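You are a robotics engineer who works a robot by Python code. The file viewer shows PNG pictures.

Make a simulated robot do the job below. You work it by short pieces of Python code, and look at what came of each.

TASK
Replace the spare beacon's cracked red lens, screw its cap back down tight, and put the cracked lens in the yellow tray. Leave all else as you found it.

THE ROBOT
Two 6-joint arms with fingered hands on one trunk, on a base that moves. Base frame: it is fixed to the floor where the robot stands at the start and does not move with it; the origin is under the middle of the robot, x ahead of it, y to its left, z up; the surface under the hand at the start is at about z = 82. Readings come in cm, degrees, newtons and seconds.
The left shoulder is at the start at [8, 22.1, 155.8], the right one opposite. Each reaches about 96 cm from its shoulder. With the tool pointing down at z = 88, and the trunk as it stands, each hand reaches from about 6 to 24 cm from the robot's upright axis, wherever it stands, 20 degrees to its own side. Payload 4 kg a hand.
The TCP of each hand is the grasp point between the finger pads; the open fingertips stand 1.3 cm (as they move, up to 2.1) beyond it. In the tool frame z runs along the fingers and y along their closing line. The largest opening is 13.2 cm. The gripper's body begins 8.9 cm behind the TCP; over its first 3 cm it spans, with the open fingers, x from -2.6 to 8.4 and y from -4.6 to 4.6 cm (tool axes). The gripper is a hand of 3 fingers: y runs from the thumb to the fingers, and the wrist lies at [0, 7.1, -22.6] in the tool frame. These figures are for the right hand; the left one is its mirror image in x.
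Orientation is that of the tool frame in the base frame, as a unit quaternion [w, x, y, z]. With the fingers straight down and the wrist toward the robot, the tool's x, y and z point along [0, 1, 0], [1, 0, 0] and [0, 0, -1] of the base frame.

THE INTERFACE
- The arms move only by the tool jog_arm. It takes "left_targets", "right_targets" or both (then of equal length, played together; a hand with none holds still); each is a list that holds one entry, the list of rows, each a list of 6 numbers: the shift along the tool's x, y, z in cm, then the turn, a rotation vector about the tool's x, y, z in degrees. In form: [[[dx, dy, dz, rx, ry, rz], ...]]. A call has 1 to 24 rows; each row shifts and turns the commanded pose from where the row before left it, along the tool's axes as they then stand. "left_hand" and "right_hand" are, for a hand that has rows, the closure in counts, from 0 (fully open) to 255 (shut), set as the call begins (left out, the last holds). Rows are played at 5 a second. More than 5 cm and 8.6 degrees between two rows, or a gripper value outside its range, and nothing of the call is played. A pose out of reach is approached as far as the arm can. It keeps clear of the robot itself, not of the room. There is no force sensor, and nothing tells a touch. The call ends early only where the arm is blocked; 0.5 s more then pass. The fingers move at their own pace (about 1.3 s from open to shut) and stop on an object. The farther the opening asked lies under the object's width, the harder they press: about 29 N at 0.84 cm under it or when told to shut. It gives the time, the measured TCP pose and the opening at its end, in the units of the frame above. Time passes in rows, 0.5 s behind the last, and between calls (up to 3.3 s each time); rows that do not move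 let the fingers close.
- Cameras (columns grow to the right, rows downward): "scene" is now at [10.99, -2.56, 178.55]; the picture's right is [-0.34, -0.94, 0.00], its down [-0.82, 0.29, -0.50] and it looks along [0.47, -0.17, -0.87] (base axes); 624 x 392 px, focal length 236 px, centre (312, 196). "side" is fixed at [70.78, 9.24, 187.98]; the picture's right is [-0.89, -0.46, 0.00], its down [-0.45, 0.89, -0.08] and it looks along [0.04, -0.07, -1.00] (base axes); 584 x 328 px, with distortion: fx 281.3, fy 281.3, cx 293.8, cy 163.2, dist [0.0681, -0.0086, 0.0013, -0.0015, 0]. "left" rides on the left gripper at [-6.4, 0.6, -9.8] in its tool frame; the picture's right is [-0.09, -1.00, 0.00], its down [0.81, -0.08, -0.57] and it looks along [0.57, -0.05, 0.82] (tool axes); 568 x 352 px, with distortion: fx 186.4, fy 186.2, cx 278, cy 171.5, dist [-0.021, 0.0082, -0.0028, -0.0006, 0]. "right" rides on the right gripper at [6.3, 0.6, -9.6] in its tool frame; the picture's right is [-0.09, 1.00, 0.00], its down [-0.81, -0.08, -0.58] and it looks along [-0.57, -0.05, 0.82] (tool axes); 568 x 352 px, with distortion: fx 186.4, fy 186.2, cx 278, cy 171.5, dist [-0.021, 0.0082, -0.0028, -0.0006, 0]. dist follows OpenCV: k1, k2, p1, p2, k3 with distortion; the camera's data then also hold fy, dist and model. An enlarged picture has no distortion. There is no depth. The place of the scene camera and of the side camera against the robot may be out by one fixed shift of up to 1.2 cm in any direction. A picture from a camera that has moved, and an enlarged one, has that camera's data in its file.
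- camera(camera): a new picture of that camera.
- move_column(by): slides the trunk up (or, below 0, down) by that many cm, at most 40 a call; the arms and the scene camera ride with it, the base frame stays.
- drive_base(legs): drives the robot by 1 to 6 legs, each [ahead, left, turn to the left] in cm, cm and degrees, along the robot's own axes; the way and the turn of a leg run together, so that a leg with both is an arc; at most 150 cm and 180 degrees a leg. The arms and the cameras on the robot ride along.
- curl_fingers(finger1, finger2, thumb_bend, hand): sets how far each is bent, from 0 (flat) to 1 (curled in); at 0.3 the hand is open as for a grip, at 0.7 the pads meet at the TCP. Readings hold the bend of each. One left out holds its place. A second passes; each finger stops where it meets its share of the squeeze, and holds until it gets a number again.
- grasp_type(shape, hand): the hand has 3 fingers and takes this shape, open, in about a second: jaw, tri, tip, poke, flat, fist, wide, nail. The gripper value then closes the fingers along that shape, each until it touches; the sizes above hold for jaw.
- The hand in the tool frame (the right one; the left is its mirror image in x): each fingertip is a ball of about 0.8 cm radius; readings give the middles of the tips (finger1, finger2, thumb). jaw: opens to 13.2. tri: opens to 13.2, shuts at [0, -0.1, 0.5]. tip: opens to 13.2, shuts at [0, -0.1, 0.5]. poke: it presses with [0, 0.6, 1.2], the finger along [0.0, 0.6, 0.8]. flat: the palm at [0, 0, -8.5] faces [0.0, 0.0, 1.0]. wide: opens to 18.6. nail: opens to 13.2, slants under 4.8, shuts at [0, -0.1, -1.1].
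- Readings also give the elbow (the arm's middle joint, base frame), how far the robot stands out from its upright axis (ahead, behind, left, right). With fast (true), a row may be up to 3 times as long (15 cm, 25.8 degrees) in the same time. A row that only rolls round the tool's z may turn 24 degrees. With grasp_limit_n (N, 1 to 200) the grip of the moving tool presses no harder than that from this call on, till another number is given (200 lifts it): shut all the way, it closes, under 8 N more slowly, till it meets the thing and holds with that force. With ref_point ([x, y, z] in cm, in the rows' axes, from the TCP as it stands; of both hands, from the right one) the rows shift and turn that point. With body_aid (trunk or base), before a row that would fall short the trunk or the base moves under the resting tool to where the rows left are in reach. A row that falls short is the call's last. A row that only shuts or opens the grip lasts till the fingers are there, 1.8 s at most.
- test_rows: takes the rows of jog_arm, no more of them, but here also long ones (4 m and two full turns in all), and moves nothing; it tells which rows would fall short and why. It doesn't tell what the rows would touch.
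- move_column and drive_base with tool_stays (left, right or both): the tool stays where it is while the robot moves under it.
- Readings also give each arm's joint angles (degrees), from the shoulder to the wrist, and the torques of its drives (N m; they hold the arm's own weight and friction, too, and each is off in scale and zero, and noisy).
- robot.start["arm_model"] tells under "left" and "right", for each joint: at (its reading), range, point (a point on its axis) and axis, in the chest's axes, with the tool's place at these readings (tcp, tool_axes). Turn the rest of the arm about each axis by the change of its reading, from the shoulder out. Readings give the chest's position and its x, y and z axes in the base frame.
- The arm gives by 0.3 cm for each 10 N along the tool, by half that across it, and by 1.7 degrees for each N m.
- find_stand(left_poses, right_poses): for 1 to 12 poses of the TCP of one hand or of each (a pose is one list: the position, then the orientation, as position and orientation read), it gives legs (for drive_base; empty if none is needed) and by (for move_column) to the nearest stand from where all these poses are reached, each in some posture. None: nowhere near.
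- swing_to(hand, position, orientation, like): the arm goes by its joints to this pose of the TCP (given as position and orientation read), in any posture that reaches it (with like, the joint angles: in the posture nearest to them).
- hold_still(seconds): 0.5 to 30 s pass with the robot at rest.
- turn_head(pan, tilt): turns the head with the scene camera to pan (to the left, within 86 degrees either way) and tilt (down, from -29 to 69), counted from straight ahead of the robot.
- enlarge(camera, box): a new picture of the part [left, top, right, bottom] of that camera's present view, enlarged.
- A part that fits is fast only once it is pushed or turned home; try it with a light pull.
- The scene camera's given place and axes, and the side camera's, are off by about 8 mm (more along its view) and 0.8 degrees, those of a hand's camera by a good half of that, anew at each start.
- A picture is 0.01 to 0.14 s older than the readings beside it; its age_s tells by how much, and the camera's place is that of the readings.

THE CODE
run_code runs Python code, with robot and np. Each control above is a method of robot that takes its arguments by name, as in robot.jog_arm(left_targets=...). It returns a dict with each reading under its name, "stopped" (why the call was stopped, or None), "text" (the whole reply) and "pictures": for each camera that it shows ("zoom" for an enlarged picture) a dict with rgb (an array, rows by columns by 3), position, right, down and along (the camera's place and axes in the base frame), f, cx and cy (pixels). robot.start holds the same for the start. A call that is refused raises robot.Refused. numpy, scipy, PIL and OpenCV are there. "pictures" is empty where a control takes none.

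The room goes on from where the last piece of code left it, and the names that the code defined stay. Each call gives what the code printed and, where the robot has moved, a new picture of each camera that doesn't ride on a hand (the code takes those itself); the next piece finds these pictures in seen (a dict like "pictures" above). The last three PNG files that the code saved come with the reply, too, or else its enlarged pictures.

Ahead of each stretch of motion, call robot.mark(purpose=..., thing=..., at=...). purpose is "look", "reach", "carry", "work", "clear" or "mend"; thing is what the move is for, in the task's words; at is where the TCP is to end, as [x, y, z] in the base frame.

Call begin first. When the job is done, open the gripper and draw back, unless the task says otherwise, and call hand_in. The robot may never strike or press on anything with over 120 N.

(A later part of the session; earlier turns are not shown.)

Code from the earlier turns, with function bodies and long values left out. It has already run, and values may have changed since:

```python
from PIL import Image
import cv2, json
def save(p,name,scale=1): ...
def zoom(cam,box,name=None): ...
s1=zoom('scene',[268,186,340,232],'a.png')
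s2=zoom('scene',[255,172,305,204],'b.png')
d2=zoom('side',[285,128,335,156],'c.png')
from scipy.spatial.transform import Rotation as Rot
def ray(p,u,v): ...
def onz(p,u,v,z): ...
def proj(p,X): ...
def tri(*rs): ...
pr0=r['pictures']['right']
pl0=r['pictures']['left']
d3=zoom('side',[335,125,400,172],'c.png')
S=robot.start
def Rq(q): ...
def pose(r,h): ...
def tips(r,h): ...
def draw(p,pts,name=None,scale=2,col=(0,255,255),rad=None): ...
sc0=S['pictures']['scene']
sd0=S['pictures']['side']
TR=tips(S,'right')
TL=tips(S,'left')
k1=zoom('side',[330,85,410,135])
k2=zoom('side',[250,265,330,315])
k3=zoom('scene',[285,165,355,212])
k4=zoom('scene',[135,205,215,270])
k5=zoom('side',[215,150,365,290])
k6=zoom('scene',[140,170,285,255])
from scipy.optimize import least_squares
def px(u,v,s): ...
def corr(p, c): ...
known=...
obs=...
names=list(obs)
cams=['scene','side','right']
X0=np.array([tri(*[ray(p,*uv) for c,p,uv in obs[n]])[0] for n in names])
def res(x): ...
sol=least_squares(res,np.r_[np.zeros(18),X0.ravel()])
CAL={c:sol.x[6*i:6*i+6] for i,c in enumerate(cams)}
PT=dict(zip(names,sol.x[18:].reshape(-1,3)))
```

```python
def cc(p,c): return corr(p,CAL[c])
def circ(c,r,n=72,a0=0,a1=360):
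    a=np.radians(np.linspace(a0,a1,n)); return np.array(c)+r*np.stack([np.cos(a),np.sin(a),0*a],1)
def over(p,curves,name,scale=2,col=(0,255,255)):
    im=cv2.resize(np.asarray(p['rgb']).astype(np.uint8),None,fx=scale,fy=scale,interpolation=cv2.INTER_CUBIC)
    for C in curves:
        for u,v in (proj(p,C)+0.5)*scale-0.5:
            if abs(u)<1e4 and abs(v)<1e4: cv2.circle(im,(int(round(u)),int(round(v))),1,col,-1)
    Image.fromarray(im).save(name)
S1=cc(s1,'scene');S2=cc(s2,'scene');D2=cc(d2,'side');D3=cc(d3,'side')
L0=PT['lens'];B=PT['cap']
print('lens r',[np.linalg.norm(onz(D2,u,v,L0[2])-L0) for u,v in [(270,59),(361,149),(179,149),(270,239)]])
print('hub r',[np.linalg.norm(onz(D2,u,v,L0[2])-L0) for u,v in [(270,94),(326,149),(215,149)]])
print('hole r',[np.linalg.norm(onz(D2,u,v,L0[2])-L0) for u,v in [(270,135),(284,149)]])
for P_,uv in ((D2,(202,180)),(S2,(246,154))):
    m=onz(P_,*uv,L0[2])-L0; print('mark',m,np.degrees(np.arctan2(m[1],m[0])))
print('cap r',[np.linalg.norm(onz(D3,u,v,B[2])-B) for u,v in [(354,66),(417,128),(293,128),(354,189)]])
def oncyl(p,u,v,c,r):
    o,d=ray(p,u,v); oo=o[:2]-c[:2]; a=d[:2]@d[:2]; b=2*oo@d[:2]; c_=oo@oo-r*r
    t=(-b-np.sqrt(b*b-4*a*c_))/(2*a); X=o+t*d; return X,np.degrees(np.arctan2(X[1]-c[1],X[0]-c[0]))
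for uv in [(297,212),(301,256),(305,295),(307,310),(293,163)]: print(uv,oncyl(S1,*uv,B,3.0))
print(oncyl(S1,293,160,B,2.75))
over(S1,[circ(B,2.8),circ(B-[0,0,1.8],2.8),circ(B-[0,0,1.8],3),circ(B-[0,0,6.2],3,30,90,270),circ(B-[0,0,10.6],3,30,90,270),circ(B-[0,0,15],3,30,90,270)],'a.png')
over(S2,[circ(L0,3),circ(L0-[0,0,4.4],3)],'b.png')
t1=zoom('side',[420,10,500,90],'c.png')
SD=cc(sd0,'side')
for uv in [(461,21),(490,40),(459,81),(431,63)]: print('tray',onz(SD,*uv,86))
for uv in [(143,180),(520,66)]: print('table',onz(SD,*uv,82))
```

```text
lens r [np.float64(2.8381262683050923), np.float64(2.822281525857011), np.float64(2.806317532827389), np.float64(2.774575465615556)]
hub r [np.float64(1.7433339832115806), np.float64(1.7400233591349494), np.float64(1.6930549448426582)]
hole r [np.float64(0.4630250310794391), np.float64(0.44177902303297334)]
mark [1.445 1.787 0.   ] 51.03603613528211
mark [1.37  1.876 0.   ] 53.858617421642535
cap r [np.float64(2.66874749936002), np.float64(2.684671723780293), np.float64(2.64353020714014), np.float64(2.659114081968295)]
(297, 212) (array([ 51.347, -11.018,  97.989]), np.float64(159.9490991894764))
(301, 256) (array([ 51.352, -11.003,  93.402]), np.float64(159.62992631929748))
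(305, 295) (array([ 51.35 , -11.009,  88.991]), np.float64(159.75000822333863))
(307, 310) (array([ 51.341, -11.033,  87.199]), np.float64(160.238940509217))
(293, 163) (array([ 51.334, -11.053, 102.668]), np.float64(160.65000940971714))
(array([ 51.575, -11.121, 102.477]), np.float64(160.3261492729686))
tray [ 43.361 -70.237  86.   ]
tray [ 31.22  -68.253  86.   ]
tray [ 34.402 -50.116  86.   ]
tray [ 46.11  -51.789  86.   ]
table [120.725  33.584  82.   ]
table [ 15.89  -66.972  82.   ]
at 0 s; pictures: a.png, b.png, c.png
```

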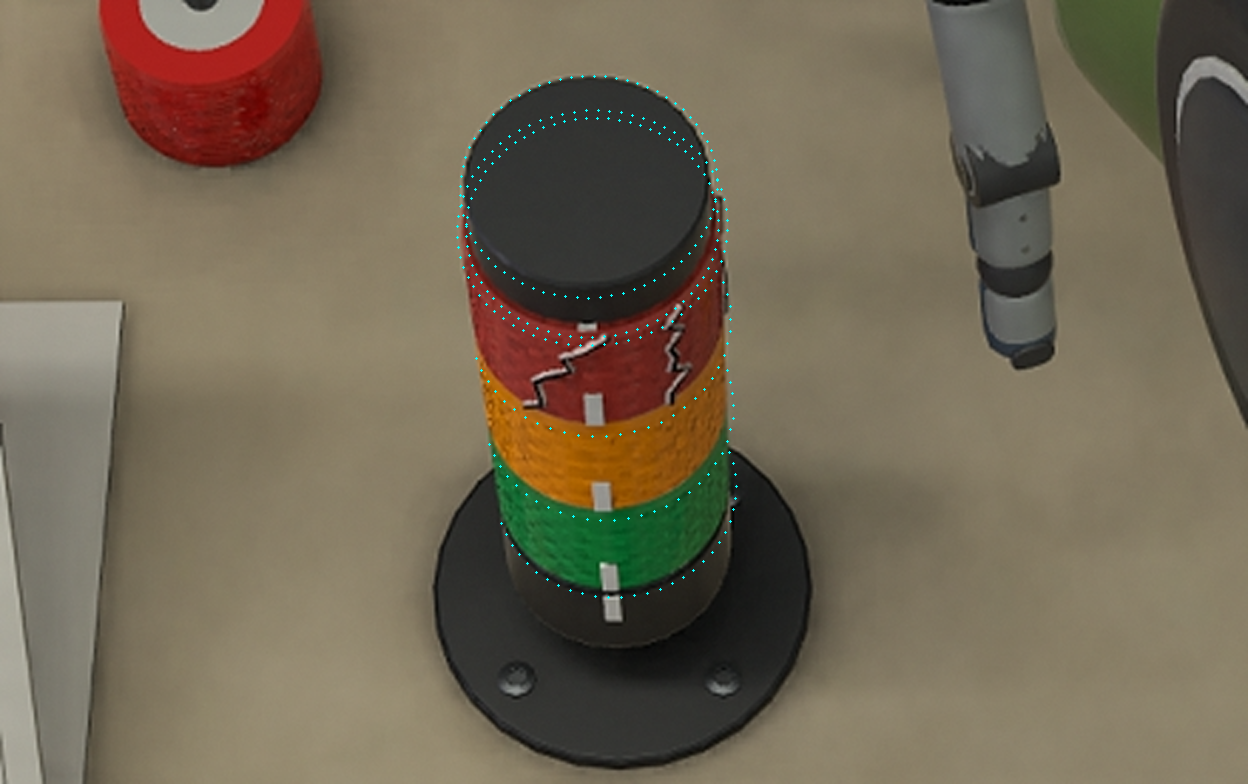

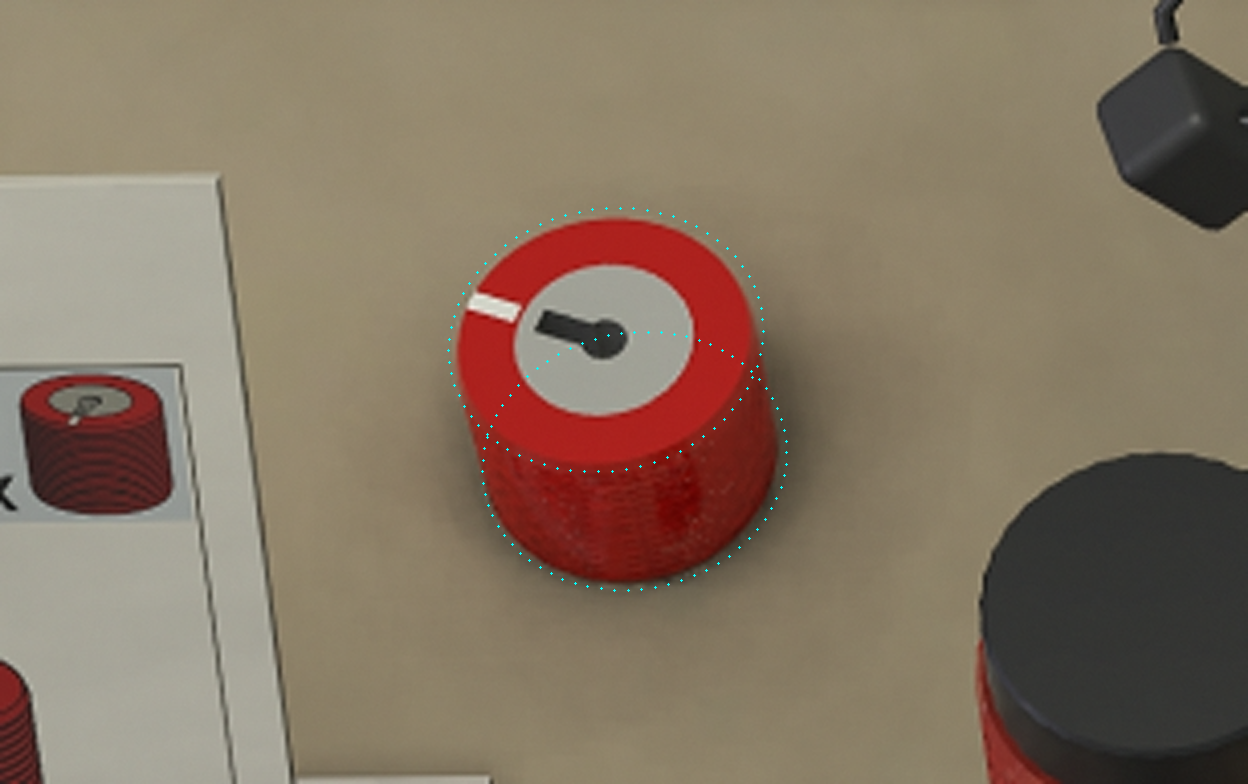

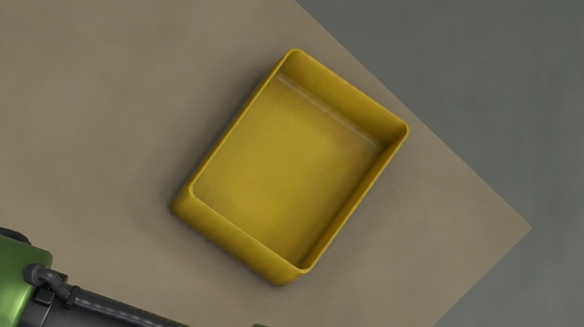

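```python
AM=S['arm_model']
IDX=[0,1,3,4,5,6]
def chest(r): return np.array(r['chest position'],float), np.array(r['chest axes'],float).T
def fk(h,q,ch,full=False):
    m=AM[h]; R=np.eye(3); t=np.zeros(3); pts=[]
    for i in range(7):
        pt=np.array(m['point'][i]); pts.append(R@pt+t)
        if i==2: continue
        a=np.array(m['axis'][i]); a=a/np.linalg.norm(a)
        Ri=Rot.from_rotvec(a*np.radians(q[i]-m['at'][i])).as_matrix()
        t=t+R@(pt-Ri@pt); R=R@Ri
    p=R@np.array(m['tcp'])+t; T=R@np.array(m['tool_axes']).T
    c,C=ch
    if full: return c+C@p,C@T,[c+C@x for x in pts]
    return c+C@p,C@T
def Ryaw(y):
    R0=np.array([[0,1,0],[1,0,0],[0,0,-1.]]).T
    return Rot.from_euler('z',y,degrees=True).as_matrix()@R0
def ik(h,p,R,q0,ch):
    q0=np.array(q0,float)
    def f(x):
        q=q0.copy();q[IDX]=x; pp,RR=fk(h,q,ch)
        return np.r_[pp-p,np.degrees(Rot.from_matrix(RR@R.T).as_rotvec())*0.3]
    s=least_squares(f,q0[IDX],method='lm'); q=q0.copy();q[IDX]=s.x
    return q,np.abs(s.fun).max()
ch0=chest(S)
print(fk('left',AM['left']['at'],ch0))
for h in ('left','right'):
  for dz in (0,2.9):
    ch=(ch0[0]+[0,0,dz],ch0[1]); print(h,dz)
    for sgn in (1,-1):
        q=AM[h]['at']
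        for y in range(0,241,20):
            q,e=ik(h,np.array([54.2,-12.05,103.2]),Ryaw(sgn*y),q,ch)
            if dz==0 or y<81: print(sgn*y,q.round(0),round(e,2))
```

```text
(array([56.586, 39.919, 94.453]), array([[-0.   ,  1.   ,  0.002],
       [ 1.   ,  0.   ,  0.   ],
       [ 0.   ,  0.002, -1.   ]]))
left 0
0 [ -33.   46.    0.   40.   23. -118.   38.] 0.0
20 [ -31.   41.    0.   48.   33. -113.   58.] 0.0
40 [ -30.   36.    0.   57.   39. -105.   76.] 0.0
60 [-29.  31.   0.  65.  40. -95.  94.] 0.0
80 [-30.  27.   0.  72.  37. -85. 111.] 0.0
100 [-31.  23.   0.  78.  30. -75. 130.] 0.0
120 [-33.  21.   0.  82.  18. -67. 152.] 0.0
140 [-36.  20.   0.  83.   3. -63. 176.] 0.0
160 [-39.  20.   0.  83. -13. -65. 200.] 0.0
180 [-41.  22.   0.  80. -27. -71. 223.] 0.0
200 [-43.  25.   0.  75. -35. -81. 243.] 0.0
220 [-44.  30.   0.  68. -40. -92. 260.] 0.0
240 [ -43.   34.    0.   60.  -40. -102.  278.] 0.0
0 [ -33.   46.    0.   40.   23. -118.   38.] 0.0
-20 [ -35.   49.    0.   33.   11. -121.   17.] 0.0
-40 [ -37.   50.    0.   31.   -2. -121.   -4.] 0.0
-60 [ -39.   48.    0.   35.  -15. -120.  -24.] 0.0
-80 [ -41.   44.    0.   43.  -27. -117.  -45.] 0.0
-100 [ -43.   39.    0.   51.  -35. -111.  -64.] 0.0
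-120 [ -43.   34.    0.   60.  -40. -102.  -82.] 0.0
-140 [ -44.   30.    0.   68.  -40.  -92. -100.] 0.0
-160 [ -43.   25.    0.   75.  -35.  -81. -117.] 0.0
-180 [ -41.   22.    0.   80.  -27.  -71. -137.] 0.0
-200 [ -39.   20.    0.   83.  -13.  -65. -160.] 0.0
-220 [ -36.   20.    0.   83.    3.  -63. -184.] 0.0
-240 [ -33.   21.    0.   82.   18.  -67. -208.] 0.0
left 2.9
0 [ -33.   49.    0.   29.   22. -111.   35.] 0.0
20 [ -31.   42.    0.   41.   32. -108.   54.] 0.0
40 [ -30.   37.    0.   51.   38. -101.   73.] 0.0
60 [-29.  31.   0.  60.  40. -91.  91.] 0.0
80 [-30.  27.   0.  68.  38. -81. 108.] 0.0
0 [ -33.   49.    0.   29.   22. -111.   35.] 0.0
-20 [ -35.   57.    0.   12.   10. -108.   14.] 0.04
-40 [ -37.   57.    0.   12.   -2. -109.   -3.] 0.12
-60 [ -39.   54.    0.   19.  -14. -110.  -21.] 0.0
-80 [ -41.   46.    0.   33.  -26. -111.  -41.] 0.0
right 0
0 [ -11.   26.    0.   74.   10. -139.   16.] 0.0
20 [ -13.   26.    0.   74.   -7. -139.  -10.] 0.0
40 [ -16.   25.    0.   75.  -22. -135.  -35.] 0.0
60 [ -18.   23.    0.   79.  -33. -128.  -57.] 0.0
80 [ -20.   20.    0.   83.  -40. -119.  -75.] 0.0
100 [ -21.   16.    0.   89.  -42. -108.  -91.] 0.0
120 [ -21.   12.    0.   94.  -40.  -96. -107.] 0.0
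140 [ -20.    9.    0.   98.  -34.  -85. -124.] 0.0
160 [ -17.    6.    0.  102.  -24.  -75. -143.] 0.0
180 [ -14.    4.    0.  104.  -10.  -69. -165.] 0.0
200 [ -11.    4.    0.  104.    6.  -69. -189.] 0.0
220 [  -8.    5.    0.  102.   21.  -74. -212.] 0.0
240 [  -5.    8.    0.   99.   32.  -83. -232.] 0.0
0 [ -11.   26.    0.   74.   10. -139.   16.] 0.0
-20 [  -8.   24.    0.   76.   25. -134.   40.] 0.0
-40 [  -6.   22.    0.   80.   35. -126.   61.] 0.0
-60 [  -4.   19.    0.   85.   40. -117.   79.] 0.0
-80 [  -4.   15.    0.   90.   42. -105.   95.] 0.0
-100 [ -4.  11.   0.  95.  39. -94. 111.] 0.0
-120 [ -5.   8.   0.  99.  32. -83. 128.] 0.0
-140 [ -8.   5.   0. 102.  21. -74. 148.] 0.0
-160 [-11.   4.   0. 104.   6. -69. 171.] 0.0
-180 [-14.   4.   0. 104. -10. -69. 195.] 0.0
-200 [-17.   6.   0. 102. -24. -75. 217.] 0.0
-220 [-20.   9.   0.  98. -34. -85. 236.] 0.0
-240 [-21.  12.   0.  94. -40. -96. 253.] 0.0
right 2.9
0 [ -11.   26.    0.   69.    9. -134.   15.] 0.0
20 [ -13.   26.    0.   69.   -6. -134.   -9.] 0.0
40 [ -16.   25.    0.   71.  -20. -131.  -33.] 0.0
60 [ -18.   22.    0.   74.  -31. -124.  -54.] 0.0
80 [ -20.   19.    0.   79.  -38. -115.  -72.] 0.0
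0 [ -11.   26.    0.   69.    9. -134.   15.] 0.0
-20 [  -8.   24.    0.   71.   23. -130.   38.] 0.0
-40 [  -6.   22.    0.   75.   33. -123.   58.] 0.0
-60 [  -4.   18.    0.   80.   39. -113.   76.] 0.0
-80 [  -4.   15.    0.   86.   41. -102.   92.] 0.0
at 0 s; pictures: none, as the robot has not moved
```

```python
def Rz(a): return Rot.from_euler('z',a,degrees=True).as_matrix()
def stand(x,y,th,dz):
    return (np.array([x,y,0])+Rz(th)@(ch0[0]-[-0.24,0.09,0])+[0,0,dz], Rz(th)@ch0[1])
def margin(h,q,e):
    rg=np.array(AM[h]['range']); m=np.minimum(q-rg[:,0],rg[:,1]-q); m[3]=min(m[3],(q[3]-12)/2.5); m[2]=99
    return m.min() if e<0.02 else -50*e
def solve(h,p,yaw,ch):
    c,C=ch; sh=c+C@np.array(AM[h]['point'][1]); az=np.degrees(np.arctan2(p[1]-sh[1],p[0]-sh[0])); hd=np.degrees(np.arctan2(C[1,0],C[0,0]))
    phi=(yaw-az+180)%360-180
    s=1 if h=='left' else -1
    q0=[s*(az-hd),25,0,65,0,-90,s*phi]
    q,e=ik(h,np.array(p,float),Ryaw(yaw),q0,ch); return q,e
TRAY=np.array([38.8,-60.1])
def evalstand(x,y,th,dz,psi,verbose=False):
    ch=stand(x,y,th,dz); out=[]
    c,C=ch; sh=c+C@np.array(AM['left']['point'][1]); az=np.degrees(np.arctan2(B[1]-sh[1],B[0]-sh[0]))
    L=[('left',[B[0],B[1],104.6],az+a) for a in (-160,-30,0,30,160)]
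    Rr=[('right',[B[0],B[1],z],psi) for z in (100.8,109)]+[('right',[L0[0],L0[1],85.3],psi-108),('right',[L0[0],L0[1],92],psi-108),('right',[TRAY[0],TRAY[1],85.6],70)]
    for h,p,yw in L+Rr:
        q,e=solve(h,p,yw,ch); m=margin(h,q,e); out.append(m)
        if verbose: print(h,np.round(p,1),round(yw),q.round(0),round(e,2),round(m,1))
    return out
evalstand(15.4,9.6,13.7,2.9,155,True)
SC=cc(sc0,'scene')
f1=zoom('scene',[150,240,440,392],'a.png'); F1=cc(f1,'scene')
```

```text
left [ 54.2 -12.  104.6] -211 [ -68.   20.    0.   80.  -16.  -63. -155.] 0.0 17.2
left [ 54.2 -12.  104.6] -81 [ -68.   49.    0.   30.  -19. -115.  -29.] 0.0 -0.1
left [ 54.2 -12.  104.6] -51 [ -65.   55.    0.   19.   -0. -114.   -0.] 0.0 0.9
left [ 54.2 -12.  104.6] -21 [ -62.   49.    0.   30.   19. -115.   29.] 0.0 -0.1
left [ 54.2 -12.  104.6] 109 [-62.  20.   0.  80.  16. -63. 155.] 0.0 17.2
right [ 54.2 -12.  100.8] 155 [  11.  -30.    0.  125.  -20.  -60. -148.] 0.0 22.4
right [ 54.2 -12.  109. ] 155 [  11.  -28.    0.  138.  -18.  -73. -153.] 0.0 9.5
right [73.1 -6.2 85.3] 47 [  3.  31.   0.  29. -23. -93. -31.] 0.0 6.7
right [73.1 -6.2 92. ] 47 [   3.   22.    0.   57.  -24. -110.  -39.] 0.0 4.6
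right [ 38.8 -60.1  85.6] 70 [  88.   17.    0.   52.  -36.  -40. -122.] 0.0 15.8
at 0 s; pictures: a.png
```

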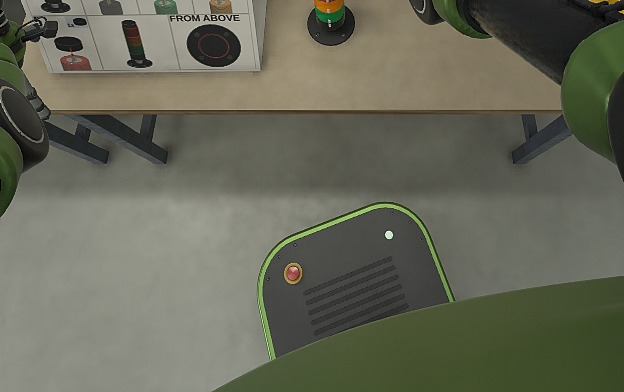

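```python
for uv in [(166,163),(107,163),(514,163)]: print('foot',onz(F1,*uv,0),onz(F1,*uv,4))
for uv in [(100,111),(300,111),(550,110)]: print('edge',onz(F1,*uv,82))
for uv in [(258,290),(280,243),(330,221),(385,202),(415,215),(452,298)]: print('base',onz(F1,*uv,22))
def rows_between(p0,R0,p1,R1):
    return list(R0.T@(np.array(p1)-p0))+list(np.degrees(Rot.from_matrix(R0.T@R1).as_rotvec()))
def rows_for(p0,R0,poses):
    rows=[]
    for p,R in poses:
        rows.append([float(v) for v in rows_between(p0,R0,p,R)]); p0,R0=np.array(p,float),R
    return rows
def torel(st,p,R):
    x,y,th,dz=st
    return Rz(-th)@(np.array(p,float)-[x,y,dz])+[-0.24,0.09,0], Rz(-th)@R
st=(15.4,9.6,13.7,2.9)
pL,RL=pose(S,'left')
poses=[(np.array([48,36,104.]),Ryaw(-60)),(np.array([45,15,112.]),Ryaw(-130)),(np.array([42,-10,112.]),Ryaw(-190))]
poses+=[torel(st,[B[0],B[1],110],Ryaw(-51-160))]
poses+=[torel(st,[B[0],B[1],104.4],Ryaw(-51+a)) for a in range(-160,161,20)]
r=robot.test_rows(left_targets=[rows_for(pL,RL,poses)]); print(r['text'])
```

```text
foot [60.58  47.618  0.   ] [59.472 46.516  4.   ]
foot [67.11  66.404  0.   ] [65.857 64.883  4.   ]
foot [ 22.33  -62.412   0.   ] [ 22.075 -61.06    4.   ]
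edge [51.555 35.568 82.   ]
edge [38.908 -0.709 82.   ]
edge [ 23.394 -45.786  82.   ]
base [14.749 23.559 22.   ]
base [23.384 15.244 22.   ]
base [24.05   0.659 22.   ]
base [ 23.55  -15.547  22.   ]
base [ 17.701 -22.264  22.   ]
base [ -3.462 -23.745  22.   ]
left hand would fall short: row 1, 2, 3, 4, 5, 6, 7, 8, 9, 10, 11, 12, 13, 14, 15, 16, 17, 18, 19, 20, 21 (row 1: joint 5 at its end (1 is at the shoulder); short by 13.6 cm and 58.0 degrees; the last pose is in reach with the trunk moved by -40.0 cm; with body_aid the robot looks for a place from which the rows are in reach)
left fingertips at the last pose, as now bent (base frame): [[32.6, -22.7, 101.3], [30.2, -22.9, 101.3], [32.8, -37.7, 101.4]]
at 0 s; pictures: scene, side
```

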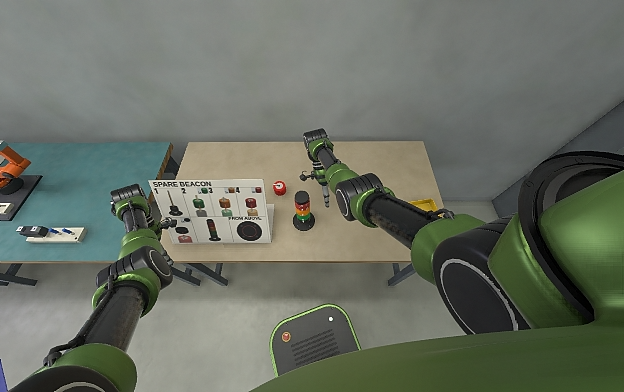

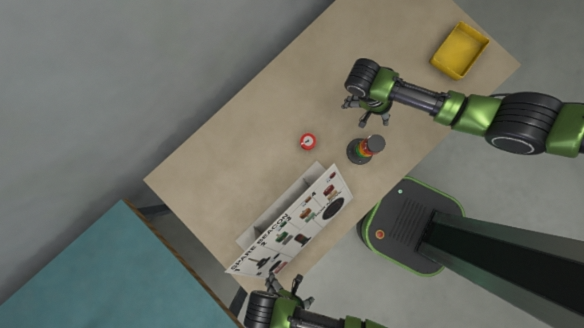

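```python
def jpath(h,qs,ch,n):
    qs=np.array(qs,float); from scipy.interpolate import PchipInterpolator as PI
    f=PI(np.linspace(0,1,len(qs)),qs); return [fk(h,f(t),ch) for t in np.linspace(0,1,n+1)[1:]]
def tL(st,z=104.4,tilt=0,step=20):
    chs=stand(*st); c,C=chs; sh=c+C@np.array(AM['left']['point'][1]); az=np.degrees(np.arctan2(B[1]-sh[1],B[0]-sh[0]))
    qg,e=solve('left',[B[0],B[1],110],az-160,chs)
    poses=jpath('left',[AM['left']['at'],qg],ch0,6)
    T=Rot.from_euler('x',tilt,degrees=True).as_matrix()
    poses+=[torel(st,[B[0],B[1],z],Ryaw(az+a)@T) for a in range(-160,161,step)]
    r=robot.test_rows(left_targets=[rows_for(pL,RL,poses)]); print(st,tilt,round(az),r['text'].split('\n')[0])
tL((15.4,9.6,13.7,2.9))
tL((15.4,9.6,13.7,2.9),tilt=2)
tL((15.4,9.6,13.7,2.9),tilt=-2)
tL((15.4,9.6,13.7,2.9),z=103.4)
```

```text
(15.4, 9.6, 13.7, 2.9) 0 -51 left hand would fall short: row 5, 6, 7, 8, 9, 10, 11, 12, 13, 14, 15, 16, 17, 18, 19, 20, 21, 22, 23 (row 5: the arm would meet the other arm; short by 9.9 cm and 32.0 degrees; the last pose is in reach with the trunk moved by -40.0 cm; with body_aid the robot looks for a place from which the rows are in reach)
(15.4, 9.6, 13.7, 2.9) 2 -51 left hand would fall short: row 5, 6, 7, 8, 9, 10, 11, 12, 13, 14, 15, 16, 17, 18, 19, 20, 21, 22, 23 (row 5: the arm would meet the other arm; short by 9.9 cm and 32.0 degrees; the last pose is in reach with the trunk moved by -80.0 cm; with body_aid the robot looks for a place from which the rows are in reach)
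(15.4, 9.6, 13.7, 2.9) -2 -51 left hand would fall short: row 5, 6, 7, 8, 9, 10, 11, 12, 13, 14, 15, 16, 17, 18, 19, 20, 21, 22, 23 (row 5: the arm would meet the other arm; short by 9.9 cm and 32.0 degrees; the last pose is in reach with the trunk moved by -40.0 cm; with body_aid the robot looks for a place from which the rows are in reach)
(15.4, 9.6, 13.7, 2.9) 0 -51 left hand would fall short: row 5, 6, 7, 8, 9, 10, 11, 12, 13, 14, 15, 16, 17, 18, 19, 20, 21, 22, 23 (row 5: the arm would meet the other arm; short by 9.9 cm and 32.0 degrees; no clear posture reaches the last pose from here; it does with the base 10.0 cm ahead and 0.0 to the left; it does with the tool turned by [1.0, -15.0, 0.0] degrees about the base axes; with body_aid the robot looks for a place from which the rows are in reach)
at 0 s; pictures: scene, side
```

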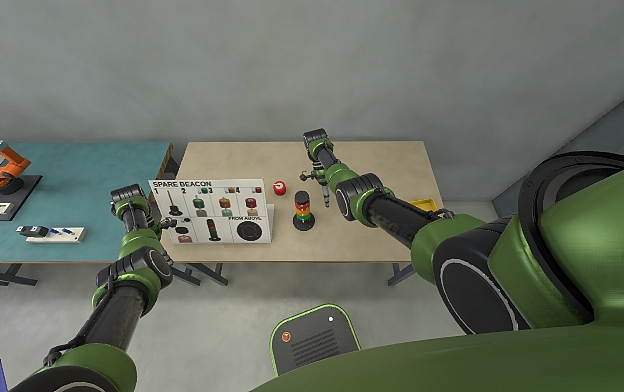

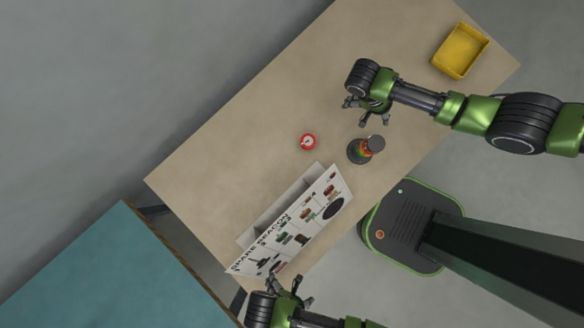

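```python
pR,RR=pose(S,'right')
def tL(st,z=104.4,tilt=0,step=20,W=([58,-38,104],118)):
    chs=stand(*st); c,C=chs; sh=c+C@np.array(AM['left']['point'][1]); az=np.degrees(np.arctan2(B[1]-sh[1],B[0]-sh[0]))
    qg,e=solve('left',[B[0],B[1],110],az-160,chs)
    qw,e=solve('right',W[0],W[1],chs)
    poses=jpath('left',[AM['left']['at'],qg],ch0,6)
    pr=jpath('right',[AM['right']['at'],qw],ch0,6)
    T=Rot.from_euler('x',tilt,degrees=True).as_matrix()
    poses+=[torel(st,[B[0],B[1],z],Ryaw(az+a)@T) for a in range(-160,161,step)]
    pr+=[pr[-1]]*(len(poses)-len(pr))
    qq=[ik('left',np.array([B[0],B[1],z]),Ryaw(az+a)@T,[-65,45,0,35,0,-110,a],chs) for a in (0,20,30,40)]
    r=robot.test_rows(left_targets=[rows_for(pL,RL,poses)],right_targets=[rows_for(pR,RR,pr)]); print(st,tilt,round(az),round(np.linalg.norm(B[:2]-sh[:2]),1),[(q[3].round(),q[5].round(1)) for q,e in qq],[l for l in r['text'].split('\n') if 'fingertips' not in l])
tL((15.4,9.6,13.7,2.9))
tL((15.4,9.6,13.7,2.9),tilt=2)
tL((15.4,9.6,13.7,2.9),tilt=-2)
tL((15.4,9.6,13.7,2.9),z=103.4)
```

```text
(15.4, 9.6, 13.7, 2.9) 0 -51 57.6 [(np.float64(17.0), np.float64(-112.5)), (np.float64(24.0), np.float64(-114.4)), (np.float64(29.0), np.float64(-114.6)), (np.float64(35.0), np.float64(-113.6))] ['every row is in reach']
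(15.4, 9.6, 13.7, 2.9) 2 -51 57.6 [(np.float64(12.0), np.float64(-111.0)), (np.float64(12.0), np.float64(-109.7)), (np.float64(17.0), np.float64(-110.5)), (np.float64(28.0), np.float64(-112.3))] ['left hand would fall short: row 11, 12, 13, 14, 15, 16, 17, 18, 19, 20, 21, 22, 23 (row 11: the arm would meet the other arm; short by 0.0 cm and 8.0 degrees; the last pose is in reach with the trunk moved by -80.0 cm; with body_aid the robot looks for a place from which the rows are in reach)']
(15.4, 9.6, 13.7, 2.9) -2 -51 57.6 [(np.float64(30.0), np.float64(-117.4)), (np.float64(33.0), np.float64(-116.8)), (np.float64(36.0), np.float64(-115.9)), (np.float64(40.0), np.float64(-114.3))] ['left hand would fall short: row 14, 15, 16, 17 (row 14: joint 5 at its end (1 is at the shoulder); short by 0.2 cm and 14.0 degrees; the last pose is in reach with the trunk moved by -40.0 cm; with body_aid the robot looks for a place from which the rows are in reach)']
(15.4, 9.6, 13.7, 2.9) 0 -51 57.6 [(np.float64(12.0), np.float64(-108.8)), (np.float64(12.0), np.float64(-107.5)), (np.float64(24.0), np.float64(-111.0)), (np.float64(31.0), np.float64(-111.0))] ['every row is in reach']
at 0 s; pictures: scene, side
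```

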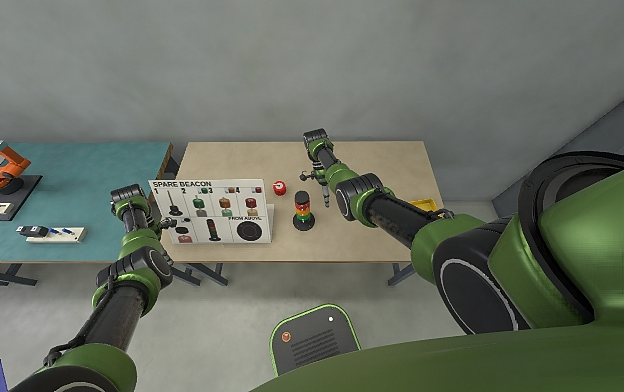

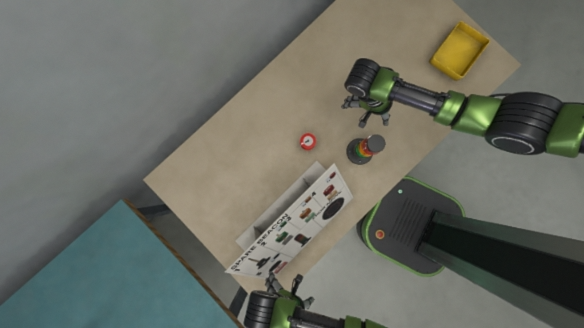

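```python
def Rx(a): return Rot.from_euler('x',a,degrees=True).as_matrix()
chs=stand(0,0,0,2.9); c,C=chs; sh=c+C@np.array(AM['left']['point'][1])
for z in (104.4,):
  for tilt in (0,-2,-3,-4,-6):
    line=[]
    for d in (55,56,57,57.5,58,58.5,59,59.5,60):
        qq=[ik('left',np.array([sh[0]+d,sh[1],z]),Ryaw(a)@Rx(tilt),[0,45,0,35,0,-110,a],chs) for a in (0,10,20,30,40,50)]
        line.append('%.1f:(%d,%.1f,%.1f)'%(d,min(q[3] for q,e in qq),min(q[5] for q,e in qq),max(e for q,e in qq)))
    print(z,tilt,' '.join(line))
```

```text
104.4 0 55.0:(41,-124.7,0.0) 56.0:(35,-121.8,0.0) 57.0:(26,-117.6,0.0) 57.5:(19,-115.0,0.0) 58.0:(12,-112.5,0.1) 58.5:(12,-110.1,0.4) 59.0:(12,-108.6,0.6) 59.5:(12,-108.0,0.8) 60.0:(12,-107.4,1.0)
104.4 -2 55.0:(46,-125.0,0.0) 56.0:(41,-122.6,0.0) 57.0:(34,-119.7,0.0) 57.5:(30,-117.8,0.0) 58.0:(25,-115.3,0.0) 58.5:(16,-112.5,0.0) 59.0:(12,-109.7,0.2) 59.5:(12,-107.3,0.4) 60.0:(12,-106.7,0.6)
104.4 -3 55.0:(48,-125.0,0.0) 56.0:(43,-122.9,0.0) 57.0:(37,-120.2,0.0) 57.5:(34,-118.6,0.0) 58.0:(30,-116.6,0.0) 58.5:(24,-114.1,0.0) 59.0:(13,-111.2,0.0) 59.5:(12,-108.3,0.2) 60.0:(12,-106.3,0.4)
104.4 -4 55.0:(50,-125.0,0.0) 56.0:(45,-123.0,0.0) 57.0:(40,-120.6,0.0) 57.5:(37,-119.2,0.0) 58.0:(33,-117.5,0.0) 58.5:(29,-115.5,0.0) 59.0:(24,-112.8,0.0) 59.5:(12,-109.9,0.0) 60.0:(12,-106.9,0.2)
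104.4 -6 55.0:(54,-124.8,0.0) 56.0:(49,-123.0,0.0) 57.0:(45,-120.9,0.0) 57.5:(42,-119.7,0.0) 58.0:(39,-118.5,0.0) 58.5:(36,-117.0,0.0) 59.0:(33,-115.3,0.0) 59.5:(28,-113.2,0.0) 60.0:(22,-110.2,0.0)
at 0 s; pictures: none, as the robot has not moved
```

```python
cTL,cTR,cBR=PT['cTL'],PT['cTR'],PT['cBR']; cBL=cBR+cTL-cTR
cardpts=np.array([cBR+(cTR-cBR)*a+(cTL-cTR)*b for a in np.linspace(0,1,21) for b in np.linspace(0,1,29)])
def beaconpts(top=103.8):
    return np.vstack([circ([B[0],B[1],z],2.85,12) for z in np.arange(84,top+.1,1.0)])
def armballs(h,q,ch,gap=13.2):
    p,R,P=fk(h,q,ch,True); s=1 if h=='right' else -1
    m=AM[h]; out=[]
    for t in np.linspace(0,1,8): out.append((P[4]+(P[5]-P[4])*t,4.3,'fore'))
    out.append((P[5],5.5,'wrist')); out.append((P[4],5.5,'fore')); out.append((P[3],8,'elbow'))
    for v,r in (([0,3.5,-18.5],4.2),([0,1,-13],4.6),([0,0,-11.5],4.6)): out.append((p+R@v,r,'body'))
    out.append((p+R@[s*6.7,0.6,-10.3],2.0,'cam'))
    y=gap/2+0.8
    for x,sy in ((1.2,1),(-1.2,1),(0,-1)):
        for v in ([x,sy*y,0.9],[x,sy*(y+0.2),-1.5],[x,sy*(0.75*y+1.5),-4],[x,sy*(0.4*y+2),-7]): out.append((p+R@v,1.0,'fing'))
    return out
def clear(h,q,ch,pts,gap=13.2):
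    return min((np.linalg.norm(pts-c,axis=1).min()-r,n) for c,r,n in armballs(h,q,ch,gap))
def azim(h,p,ch):
    sh=ch[0]+ch[1]@np.array(AM[h]['point'][1]); return np.degrees(np.arctan2(p[1]-sh[1],p[0]-sh[0])),np.hypot(p[1]-sh[1],p[0]-sh[0])
for st in [(15.4,9.6,13.7),(14.5,6,18),(14.5,4,22),(13.5,2,24),(14,0,28),(13,3,22),(15,8,16)]:
    ch=stand(*st,2.9); azL,dL=azim('left',B,ch); azR,dR=azim('right',B,ch); psi=azR+158
    qp,e=solve('right',[L0[0],L0[1],85.5],psi-108,ch); qb,e2=solve('right',[B[0],B[1],109],psi,ch)
    azT,dT=azim('right',TRAY,ch); qt,e3=solve('right',[TRAY[0],TRAY[1],85.8],azT+130,ch)
    ql,e4=solve('left',[B[0],B[1],104.4],azL-50,ch)
    print(st,'dL %.1f psi %.0f'%(dL,psi),'pick',qp.round(),round(e,1),clear('right',qp,ch,cardpts),'\n    ins',qb.round(),'tray',round(azT+130),qt.round(),round(e3,1),'L',ql.round())
```

```text
(15.4, 9.6, 13.7) dL 57.6 psi 153 pick [  4.  31.   0.  29. -22. -94. -30.] 0.0 (np.float64(3.4398957777266324), 'fore') 
    ins [  10.  -28.    0.  137.  -19.  -74. -151.] tray 51 [  86.   21.    0.   47.  -43.  -52. -100.] 0.0 L [ -70.   44.    0.   40.  -29. -112.  -49.]
(14.5, 6, 18) dL 56.7 psi 159 pick [  4.  29.   0.  32. -23. -95. -32.] 0.0 (np.float64(3.117976208434171), 'fore') 
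    ins [   9.  -29.    0.  138.  -20.  -74. -150.] tray 51 [  90.   15.    0.   55.  -42.  -54. -102.] 0.0 L [ -70.   41.    0.   45.  -30. -114.  -50.]
(14.5, 4, 22) dL 56.4 psi 161 pick [  7.  25.   0.  38. -23. -97. -34.] 0.0 (np.float64(2.617555347654025), 'fore') 
    ins [  10.  -32.    0.  139.  -20.  -73. -149.] tray 50 [  95.   13.    0.   58.  -41.  -55. -103.] 0.0 L [ -72.   41.    0.   46.  -30. -114.  -51.]
(13.5, 2, 24) dL 56.4 psi 165 pick [  7.  27.   0.  36. -24. -95. -35.] 0.0 (np.float64(2.8074631012497413), 'fore') 
    ins [   9.  -31.    0.  139.  -20.  -73. -150.] tray 51 [  96.   10.    0.   61.  -41.  -56. -104.] 0.0 L [ -71.   40.    0.   46.  -30. -114.  -51.]
(14, 0, 28) dL 55.8 psi 167 pick [  9.  23.   0.  43. -25. -98. -36.] 0.0 (np.float64(2.352564798221798), 'fore') 
    ins [  10.  -33.    0.  140.  -21.  -72. -148.] tray 49 [ 101.    9.    0.   64.  -41.  -56. -104.] 0.0 L [ -72.   39.    0.   49.  -30. -115.  -51.]
(13, 3, 22) dL 56.8 psi 163 pick [  6.  31.   0.  29. -24. -93. -33.] 0.0 (np.float64(3.3164638025185322), 'fore') 
    ins [   9.  -29.    0.  138.  -20.  -74. -150.] tray 52 [  93.   12.    0.   60.  -41.  -55. -103.] 0.0 L [ -70.   42.    0.   44.  -30. -113.  -50.]
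(15, 8, 16) dL 57.3 psi 156 pick [  4.  29.   0.  32. -22. -95. -31.] 0.0 (np.float64(3.198666661656268), 'fore') 
    ins [  10.  -29.    0.  138.  -20.  -74. -150.] tray 51 [  88.   18.    0.   50.  -43.  -53. -101.] 0.0 L [ -70.   43.    0.   42.  -29. -112.  -50.]
at 0 s; pictures: none, as the robot has not moved
```

```python
from scipy.interpolate import CubicSpline, PchipInterpolator
def lean(h,p,ch,lam):
    az,_=azim(h,p,ch); ax=Rz(az)@[0,-1,0]
    return Rot.from_rotvec(np.radians(lam)*ax).as_matrix()
def ease(n,a=0.25):
    t=(np.arange(n)+0.5)/n; v=np.minimum(1,np.minimum(t,1-t)/a); v=np.sin(v*np.pi/2); return np.cumsum(v)/v.sum()
def path(h,ch,way,n,ts=None,a=0.25):
    # way rows: x,y,z,yaw,lean
    W=np.array(way,float)
    if ts is None:
        d=np.sqrt((np.linalg.norm(np.diff(W[:,:3],axis=0),axis=1)/5)**2+(np.diff(W[:,3])/8.6)**2+(np.diff(W[:,4])/8.6)**2); ts=np.r_[0,np.cumsum(d)]/d.sum()
    f=PchipInterpolator(ts,W); out=[]
    for s in ease(n,a):
        w=f(min(s,1)); out.append((w[:3],lean(h,w[:3],ch,w[4])@Ryaw(w[3])))
    return out
def check(h,poses,q,ch,obst,gap=13.2,p0=None,every=2):
    prev=p0
    for i,(p,R) in enumerate(poses):
        q,e=ik(h,p,R,q,ch)
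        s=''
        if prev is not None:
            r=np.array(rows_between(*prev,p,R)); s='step %.1f %.1f'%(np.linalg.norm(r[:3]),np.linalg.norm(r[3:]))
        prev=(p,R)
        if i%every==every-1 or i==len(poses)-1 or e>0.05 or q[5]<-115:
            print(i+1,p.round(1),q.round().astype(int),round(e,1),s,' '.join('%s %.1f %s'%(k,*clear(h,q,ch,v,gap)) for k,v in obst.items()))
    return q
OB={'card':cardpts,'beacon':beaconpts()}
ch1=(ch0[0]+[0,0,2.9],ch0[1]); up=np.array([0,0,2.9])
wayL=[[*(pL+up),0,0],[52,22,104,2,22],[50,4,109,4,25],[B[0],B[1],109.5,6,14]]
wayR=[[*(pR+up),0,0],[60,-30,99,40,4],[58,-38,104,116,0]]
PL=path('left',ch1,wayL,22); PR=path('right',ch1,wayR,22)
check('left',PL,AM['left']['at'],ch1,OB,p0=(pL+up,RL)); check('right',PR,AM['right']['at'],ch1,OB,p0=(pR+up,RR))
```

```text
2 [56.4 38.7 97.6] [  17   33    0   48  -12 -117  -18] 0.0 step 1.1 1.9 card 3.3 fing beacon 39.5 cam
3 [55.8 37.2 98.3] [  15   28    0   59  -11 -120  -17] 0.0 step 1.7 2.9 card 3.8 fing beacon 37.9 cam
4 [55.2 35.2 99.2] [  14   23    0   69  -10 -121  -15] 0.0 step 2.3 3.5 card 4.5 fing beacon 35.8 cam
5 [ 54.4  32.9 100.1] [  11   18    0   78   -8 -122  -12] 0.0 step 2.6 3.7 card 5.2 fing beacon 33.6 cam
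6 [ 53.7  30.3 101.1] [   9   14    0   85   -6 -123   -9] 0.0 step 2.8 3.4 card 5.8 fing beacon 31.4 cam
7 [ 53.1  27.7 102.1] [   6   11    0   91   -4 -123   -6] 0.0 step 2.9 2.9 card 6.4 fing beacon 29.2 cam
8 [ 52.5  24.9 103. ] [   3    8    0   96   -1 -123   -2] 0.0 step 2.9 2.4 card 6.7 fing beacon 27.2 cam
9 [ 52.   22.1 104. ] [   0    7    0   99    1 -124    2] 0.0 step 3.0 2.0 card 7.0 fing beacon 25.4 cam
10 [ 51.5  19.2 105. ] [  -3    6    0  102    4 -125    6] 0.0 step 3.2 1.8 card 7.2 fing beacon 23.6 cam
11 [ 51.1  16.  106.1] [  -6    5    0  104    8 -125   11] 0.0 step 3.4 1.9 card 7.3 fing beacon 22.1 cam
12 [ 50.6  12.7 107.2] [ -10    5    0  106   11 -126   16] 0.0 step 3.5 2.0 card 7.4 fing beacon 20.8 cam
13 [ 50.3   9.4 108.1] [ -13    6    0  106   15 -126   21] 0.0 step 3.5 2.0 card 7.3 fing beacon 18.8 fing
14 [ 50.    6.2 108.8] [ -17    7    0  106   18 -125   26] 0.0 step 3.3 1.9 card 6.9 fing beacon 16.1 fing
15 [ 50.    3.  109.1] [ -20    9    0  104   21 -124   30] 0.0 step 3.1 1.7 card 6.2 fing beacon 13.6 fing
16 [ 50.3  -0.  109.2] [ -23   11    0  101   23 -123   34] 0.0 step 3.1 1.7 card 5.3 fing beacon 11.3 fing
17 [ 50.9  -3.1 109.3] [ -25   15    0   96   25 -123   37] 0.0 step 3.1 2.1 card 4.6 fing beacon 9.4 fing
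18 [ 51.7  -6.  109.4] [ -28   19    0   90   26 -122   40] 0.0 step 3.0 2.4 card 4.9 fing beacon 7.5 fing
19 [ 52.6  -8.5 109.5] [ -29   24    0   83   27 -121   42] 0.0 step 2.7 2.5 card 6.2 fing beacon 6.1 fing
20 [ 53.4 -10.4 109.5] [ -31   28    0   77   28 -120   44] 0.0 step 2.1 2.1 card 7.6 fing beacon 5.5 fing
21 [ 54.  -11.6 109.5] [ -32   31    0   73   28 -120   45] 0.0 step 1.3 1.4 card 8.6 fing beacon 5.2 fing
22 [ 54.2 -12.  109.5] [ -32   32    0   71   28 -119   45] 0.0 step 0.5 0.5 card 9.0 fing beacon 5.1 fing
2 [ 60.1 -22.8  97.4] [   0   39    0   36   -3 -115   -4] 0.0 step 0.6 2.6 card 14.0 cam beacon 4.4 cam
3 [ 60.1 -23.8  97.5] [   1   38    0   39   -6 -116   -9] 0.0 step 0.9 4.1 card 15.0 cam beacon 4.7 cam
4 [ 60.1 -24.9  97.7] [   1   37    0   42  -10 -116  -15] 0.0 step 1.2 5.3 card 16.4 cam beacon 5.1 cam
5 [ 60.1 -26.2  98. ] [   2   35    0   46  -15 -115  -22] 0.0 step 1.3 6.0 card 17.9 cam beacon 5.7 cam
6 [ 60.1 -27.5  98.3] [   2   33    0   49  -19 -114  -30] 0.0 step 1.3 6.3 card 19.6 cam beacon 6.6 cam
8 [ 60.  -29.7  98.9] [   3   30    0   55  -27 -111  -44] 0.0 step 1.1 6.4 card 22.6 wrist beacon 8.9 cam
10 [ 59.9 -31.5  99.6] [   4   28    0   60  -34 -107  -58] 0.0 step 1.0 6.4 card 23.4 wrist beacon 11.4 cam
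12 [ 59.7 -33.2 100.3] [   5   25    0   66  -38 -101  -71] 0.0 step 0.9 6.5 card 24.5 wrist beacon 12.0 fing
14 [ 59.4 -34.7 101.1] [  6  22   0  71 -40 -95 -84] 0.0 step 0.9 6.5 card 25.8 wrist beacon 12.2 fing
16 [ 59.  -36.1 102. ] [  8  19   0  77 -40 -88 -98] 0.0 step 0.8 6.6 card 27.5 wrist beacon 13.0 fing
18 [ 58.5 -37.2 103. ] [   9   17    0   82  -37  -82 -111] 0.0 step 0.7 6.4 card 28.8 fing beacon 14.1 fing
20 [ 58.1 -37.8 103.7] [  11   16    0   85  -33  -78 -123] 0.0 step 0.5 4.4 card 29.8 fing beacon 14.8 fing
22 [ 58. -38. 104.] [  12   15    0   86  -32  -76 -127] 0.0 step 0.1 1.0 card 30.3 fing beacon 15.1 fing
at 0 s; pictures: none, as the robot has not moved
```

```python
wayL=[[*(pL+up),0,0],[56.8,37,97.2,35,0],[55.5,29,99.5,72,0],[52,15,105,88,0],[51,1,108,76,0],[B[0],B[1],108.5,50,0]]
wayR=[[*(pR+up),0,0],[60.2,-28,98,32,0],[58,-38,104,116,0]]
PL=path('left',ch1,wayL,24,a=0.18); PR=path('right',ch1,wayR,24)
qL1=check('left',PL,AM['left']['at'],ch1,OB,p0=(pL+up,RL),every=1); qR1=check('right',PR,AM['right']['at'],ch1,OB,p0=(pR+up,RR),every=4)
```

```text
1 [56.9 39.9 97.1] [  18   39    0   36  -11 -114  -17] 0.0 step 0.0 1.5 card 2.8 fing beacon 40.8 cam
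2 [56.9 39.7 97.1] [  18   39    0   36   -9 -114  -13] 0.0 step 0.2 4.2 card 2.9 fing beacon 40.8 cam
3 [56.9 39.3 97.1] [  19   39    0   36   -5 -115   -7] 0.0 step 0.4 6.4 card 3.1 fing beacon 40.7 cam
4 [56.9 38.7 97.1] [  19   39    0   37    1 -116    1] 0.0 step 0.6 7.7 card 3.2 fing beacon 40.4 cam
5 [56.8 37.9 97.1] [  19   37    0   39    6 -116    9] 0.0 step 0.8 7.9 card 3.5 fing beacon 40.2 cam
6 [56.8 36.9 97.2] [  19   36    0   42   12 -116   18] 0.0 step 0.9 7.8 card 3.9 fing beacon 39.9 cam
7 [56.7 35.8 97.4] [  19   33    0   47   17 -116   27] 0.0 step 1.1 8.0 card 4.5 fing beacon 38.9 fing
8 [56.5 34.5 97.7] [  19   31    0   52   23 -116   37] 0.0 step 1.4 8.2 card 5.2 fing beacon 36.8 fing
9 [56.2 32.8 98.3] [  18   27    0   59   28 -115   47] 0.0 step 1.8 7.9 card 6.1 fing beacon 34.5 fing
10 [55.9 30.9 98.9] [  17   24    0   65   32 -113   56] 0.0 step 2.1 7.1 card 6.9 fing beacon 32.2 fing
11 [55.4 28.7 99.6] [  15   21    0   71   36 -111   65] 0.0 step 2.3 5.9 card 7.4 cam beacon 29.7 fing
12 [ 54.6  25.7 100.8] [  12   17    0   78   38 -109   74] 0.0 step 3.3 5.6 card 8.0 cam beacon 26.5 fing
13 [ 53.5  22.  102.4] [   8   13    0   86   40 -107   85] 0.0 step 4.2 5.2 card 8.3 fing beacon 22.7 fing
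14 [ 52.5  17.9 104.1] [   4   11    0   92   41 -104   94] 0.0 step 4.5 3.6 card 8.5 fing beacon 18.8 fing
15 [ 51.9  13.9 105.3] [  -1   10    0   96   41 -102  100] 0.0 step 4.2 0.8 card 8.4 fing beacon 14.9 fing
16 [ 51.5   9.7 106.4] [  -7   10    0   97   41 -101  103] 0.0 step 4.4 2.3 card 8.5 fing beacon 11.2 fing
17 [ 51.1   5.4 107.4] [ -12   12    0   96   41 -102  105] 0.0 step 4.4 4.2 card 9.5 cam beacon 7.9 fing
18 [ 51.    1.5 108. ] [ -17   14    0   94   41 -102  105] 0.0 step 4.0 4.7 card 8.4 fing beacon 5.5 fing
19 [ 51.2  -2.  108.2] [ -21   17    0   90   41 -102  104] 0.0 step 3.5 4.7 card 6.9 fing beacon 4.5 fing
20 [ 51.7  -5.2 108.3] [ -24   21    0   85   41 -102  101] 0.0 step 3.3 5.5 card 5.1 fing beacon 4.3 fing
21 [ 52.5  -8.1 108.4] [ -27   25    0   79   41 -102   97] 0.0 step 3.0 5.9 card 4.5 fing beacon 4.5 fing
22 [ 53.3 -10.3 108.5] [ -28   29    0   72   41 -103   92] 0.0 step 2.3 5.4 card 5.2 fing beacon 5.0 fing
23 [ 53.9 -11.6 108.5] [ -29   32    0   67   41 -103   89] 0.0 step 1.5 3.7 card 5.9 fing beacon 5.3 fing
24 [ 54.2 -12.  108.5] [ -30   34    0   65   41 -103   88] 0.0 step 0.5 1.3 card 6.1 fing beacon 5.5 fing
4 [ 60.2 -24.3  97.4] [   1   40    0   35   -8 -114  -13] 0.0 step 0.9 4.6 card 15.6 cam beacon 4.8 cam
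8 [ 60.2 -28.3  98.1] [   2   36    0   43  -24 -112  -39] 0.0 step 0.9 5.9 card 20.9 cam beacon 7.6 cam
12 [ 60.  -31.7  99.2] [   4   30    0   56  -36 -104  -64] 0.0 step 0.9 5.9 card 23.1 wrist beacon 11.6 fing
16 [ 59.4 -34.7 100.8] [  6  23   0  69 -40 -93 -89] 0.0 step 0.9 5.9 card 25.7 wrist beacon 12.0 fing
20 [ 58.5 -37.1 102.8] [  10   18    0   81  -36  -82 -114] 0.0 step 0.8 5.5 card 28.8 fing beacon 14.0 fing
24 [ 58. -38. 104.] [  12   15    0   86  -32  -76 -127] 0.0 step 0.1 0.8 card 30.3 fing beacon 15.1 fing
at 0 s; pictures: none, as the robot has not moved
```

```python
robot.mark(purpose='reach',thing="the beacon's cap",at=[54.2,-12.0,108.5])
r=robot.move_column(by=2.8); print(r['text'])
ST=r
def brief(r,hs=('left','right')):
    for h in hs:
        p,R=pose(r,h); yaw=np.degrees(np.arctan2(R[1,1],R[0,1]))
        print(h,p,'yaw %.2f'%yaw,'z-axis',R[:,2].round(4),'gap',r[h+'_finger_gap'],'q',r[h+'_joint angles'],'tq',r[h+'_joint torques'])
    print('t',r['t'],'stopped',r['stopped'],'chest',r['chest position'],r['robot x, y, heading'])
ch1=chest(ST); pL1,RL1=pose(ST,'left'); pR1,RR1=pose(ST,'right')
wayL=[[*pL1,0,0],[57.2,37.3,96.2,35,0],[55.8,29,99.0,72,0],[52,15,105,88,0],[51,1,108,76,0],[B[0],B[1],108.5,50,0]]
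wayR=[[*pR1,0,0],[60.2,-28,97.8,32,0],[58,-38,104,116,0]]
PL=path('left',ch1,wayL,24,a=0.18); PR=path('right',ch1,wayR,24)
qL1=check('left',PL,ST['left_joint angles'],ch1,OB,p0=(pL1,RL1),every=3); qR1=check('right',PR,ST['right_joint angles'],ch1,OB,p0=(pR1,RR1),every=6)
rl=rows_for(pL1,RL1,PL); rr=rows_for(pR1,RR1,PR)
print(np.linalg.norm(np.array(rl)[:,3:],axis=1).max(),np.linalg.norm(np.array(rl)[:,:3],axis=1).max())
print(robot.test_rows(left_targets=[rl],right_targets=[rr])['text'])
```

```text
t: 0.9
left_position: [56.8, 39.87, 96.98]
left_orientation: [-0.001, 0.707, 0.707, 0.0]
left_finger_gap: 13.21
left_shape: jaw
left_bend: [0.3, 0.3, 0.3]
left_fingertips: [[-1.21, 7.4, 0.56], [1.16, 7.39, 0.51], [0.04, -7.47, 0.4]]
left_joint angles: [17.7, 37.5, 0.0, 39.4, -12.4, -114.9, -19.1]
left_joint torques: [0.09, 18.17, 0.53, 5.58, -0.06, -0.49, -0.14]
left_elbow: [32.56, 30.08, 131.12]
right_position: [59.97, -22.06, 97.0]
right_orientation: [-0.001, 0.707, 0.707, -0.001]
right_finger_gap: 13.2
right_shape: jaw
right_bend: [0.3, 0.3, 0.3]
right_fingertips: [[1.21, 7.34, 0.56], [-1.18, 7.37, 0.58], [0.08, -7.46, 0.36]]
right_joint angles: [0.0, 38.8, 0.0, 37.1, 0.0, -115.9, 0.0]
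right_joint torques: [-0.14, 20.62, 0.15, 4.56, -0.04, -0.71, 0.0]
right_elbow: [34.69, -22.15, 131.72]
trunk travel left (down, up): [-83.9, 0.1]
robot x, y, heading: [-0.24, 0.09, -0.0]
stands out: [72.5, 29.0, 44.8, 29.2]
chest position: [0.47, 0.06, 158.57]
chest axes: [[1.0, 0.0, -0.0029], [0.0, 1.0, -0.0004], [0.0029, 0.0004, 1.0]]
head pan, tilt: [-19.7, 59.8]
3 [57.1 39.4 96.4] [  19   42    0   30   -4 -112   -7] 0.0 step 0.4 6.4 card 2.6 fing beacon 40.7 cam
6 [57.2 37.2 96.2] [  19   39    0   35   11 -113   17] 0.0 step 0.8 7.8 card 3.2 fing beacon 40.2 cam
9 [56.6 33.  97.5] [  18   29    0   55   28 -113   46] 0.0 step 1.9 7.9 card 5.5 fing beacon 34.6 fing
12 [ 54.9  25.7 100.4] [  12   18    0   77   38 -109   74] 0.0 step 3.4 5.6 card 7.6 cam beacon 26.5 fing
15 [ 51.9  14.  105.3] [  -1   10    0   96   41 -102  100] 0.0 step 4.2 0.8 card 8.4 fing beacon 15.1 fing
18 [ 51.    1.5 108. ] [ -17   15    0   94   41 -102  105] 0.0 step 4.0 4.7 card 8.4 fing beacon 5.6 fing
21 [ 52.5  -8.1 108.4] [ -27   25    0   79   41 -103   97] 0.0 step 3.0 6.0 card 4.5 fing beacon 4.5 fing
24 [ 54.2 -12.  108.5] [ -29   34    0   65   41 -104   88] 0.0 step 0.5 1.3 card 6.1 fing beacon 5.5 fing
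6 [ 60.2 -26.4  97.5] [   2   39    0   38  -16 -113  -25] 0.0 step 1.1 5.8 card 18.2 cam beacon 5.7 cam
12 [ 60.  -31.7  99. ] [   4   30    0   55  -36 -104  -64] 0.0 step 0.9 5.9 card 23.0 wrist beacon 11.6 fing
18 [ 59.  -36.  101.7] [   8   21    0   75  -39  -87 -102] 0.0 step 0.9 6.0 card 27.5 wrist beacon 13.0 fing
24 [ 58. -38. 104.] [  11   15    0   86  -32  -77 -127] 0.0 step 0.1 0.8 card 30.3 fing beacon 15.1 fing
8.204861157195454 4.530453476541448
every row is in reach
left fingertips at the last pose, as now bent (base frame): [[59.7, -7.2, 108.3], [57.9, -5.6, 108.3], [49.2, -17.8, 108.4]]
right fingertips at the last pose, as now bent (base frame): [[53.6, -31.9, 103.7], [55.7, -30.8, 103.7], [61.2, -44.7, 103.8]]
at 1 s; pictures: scene, side
```

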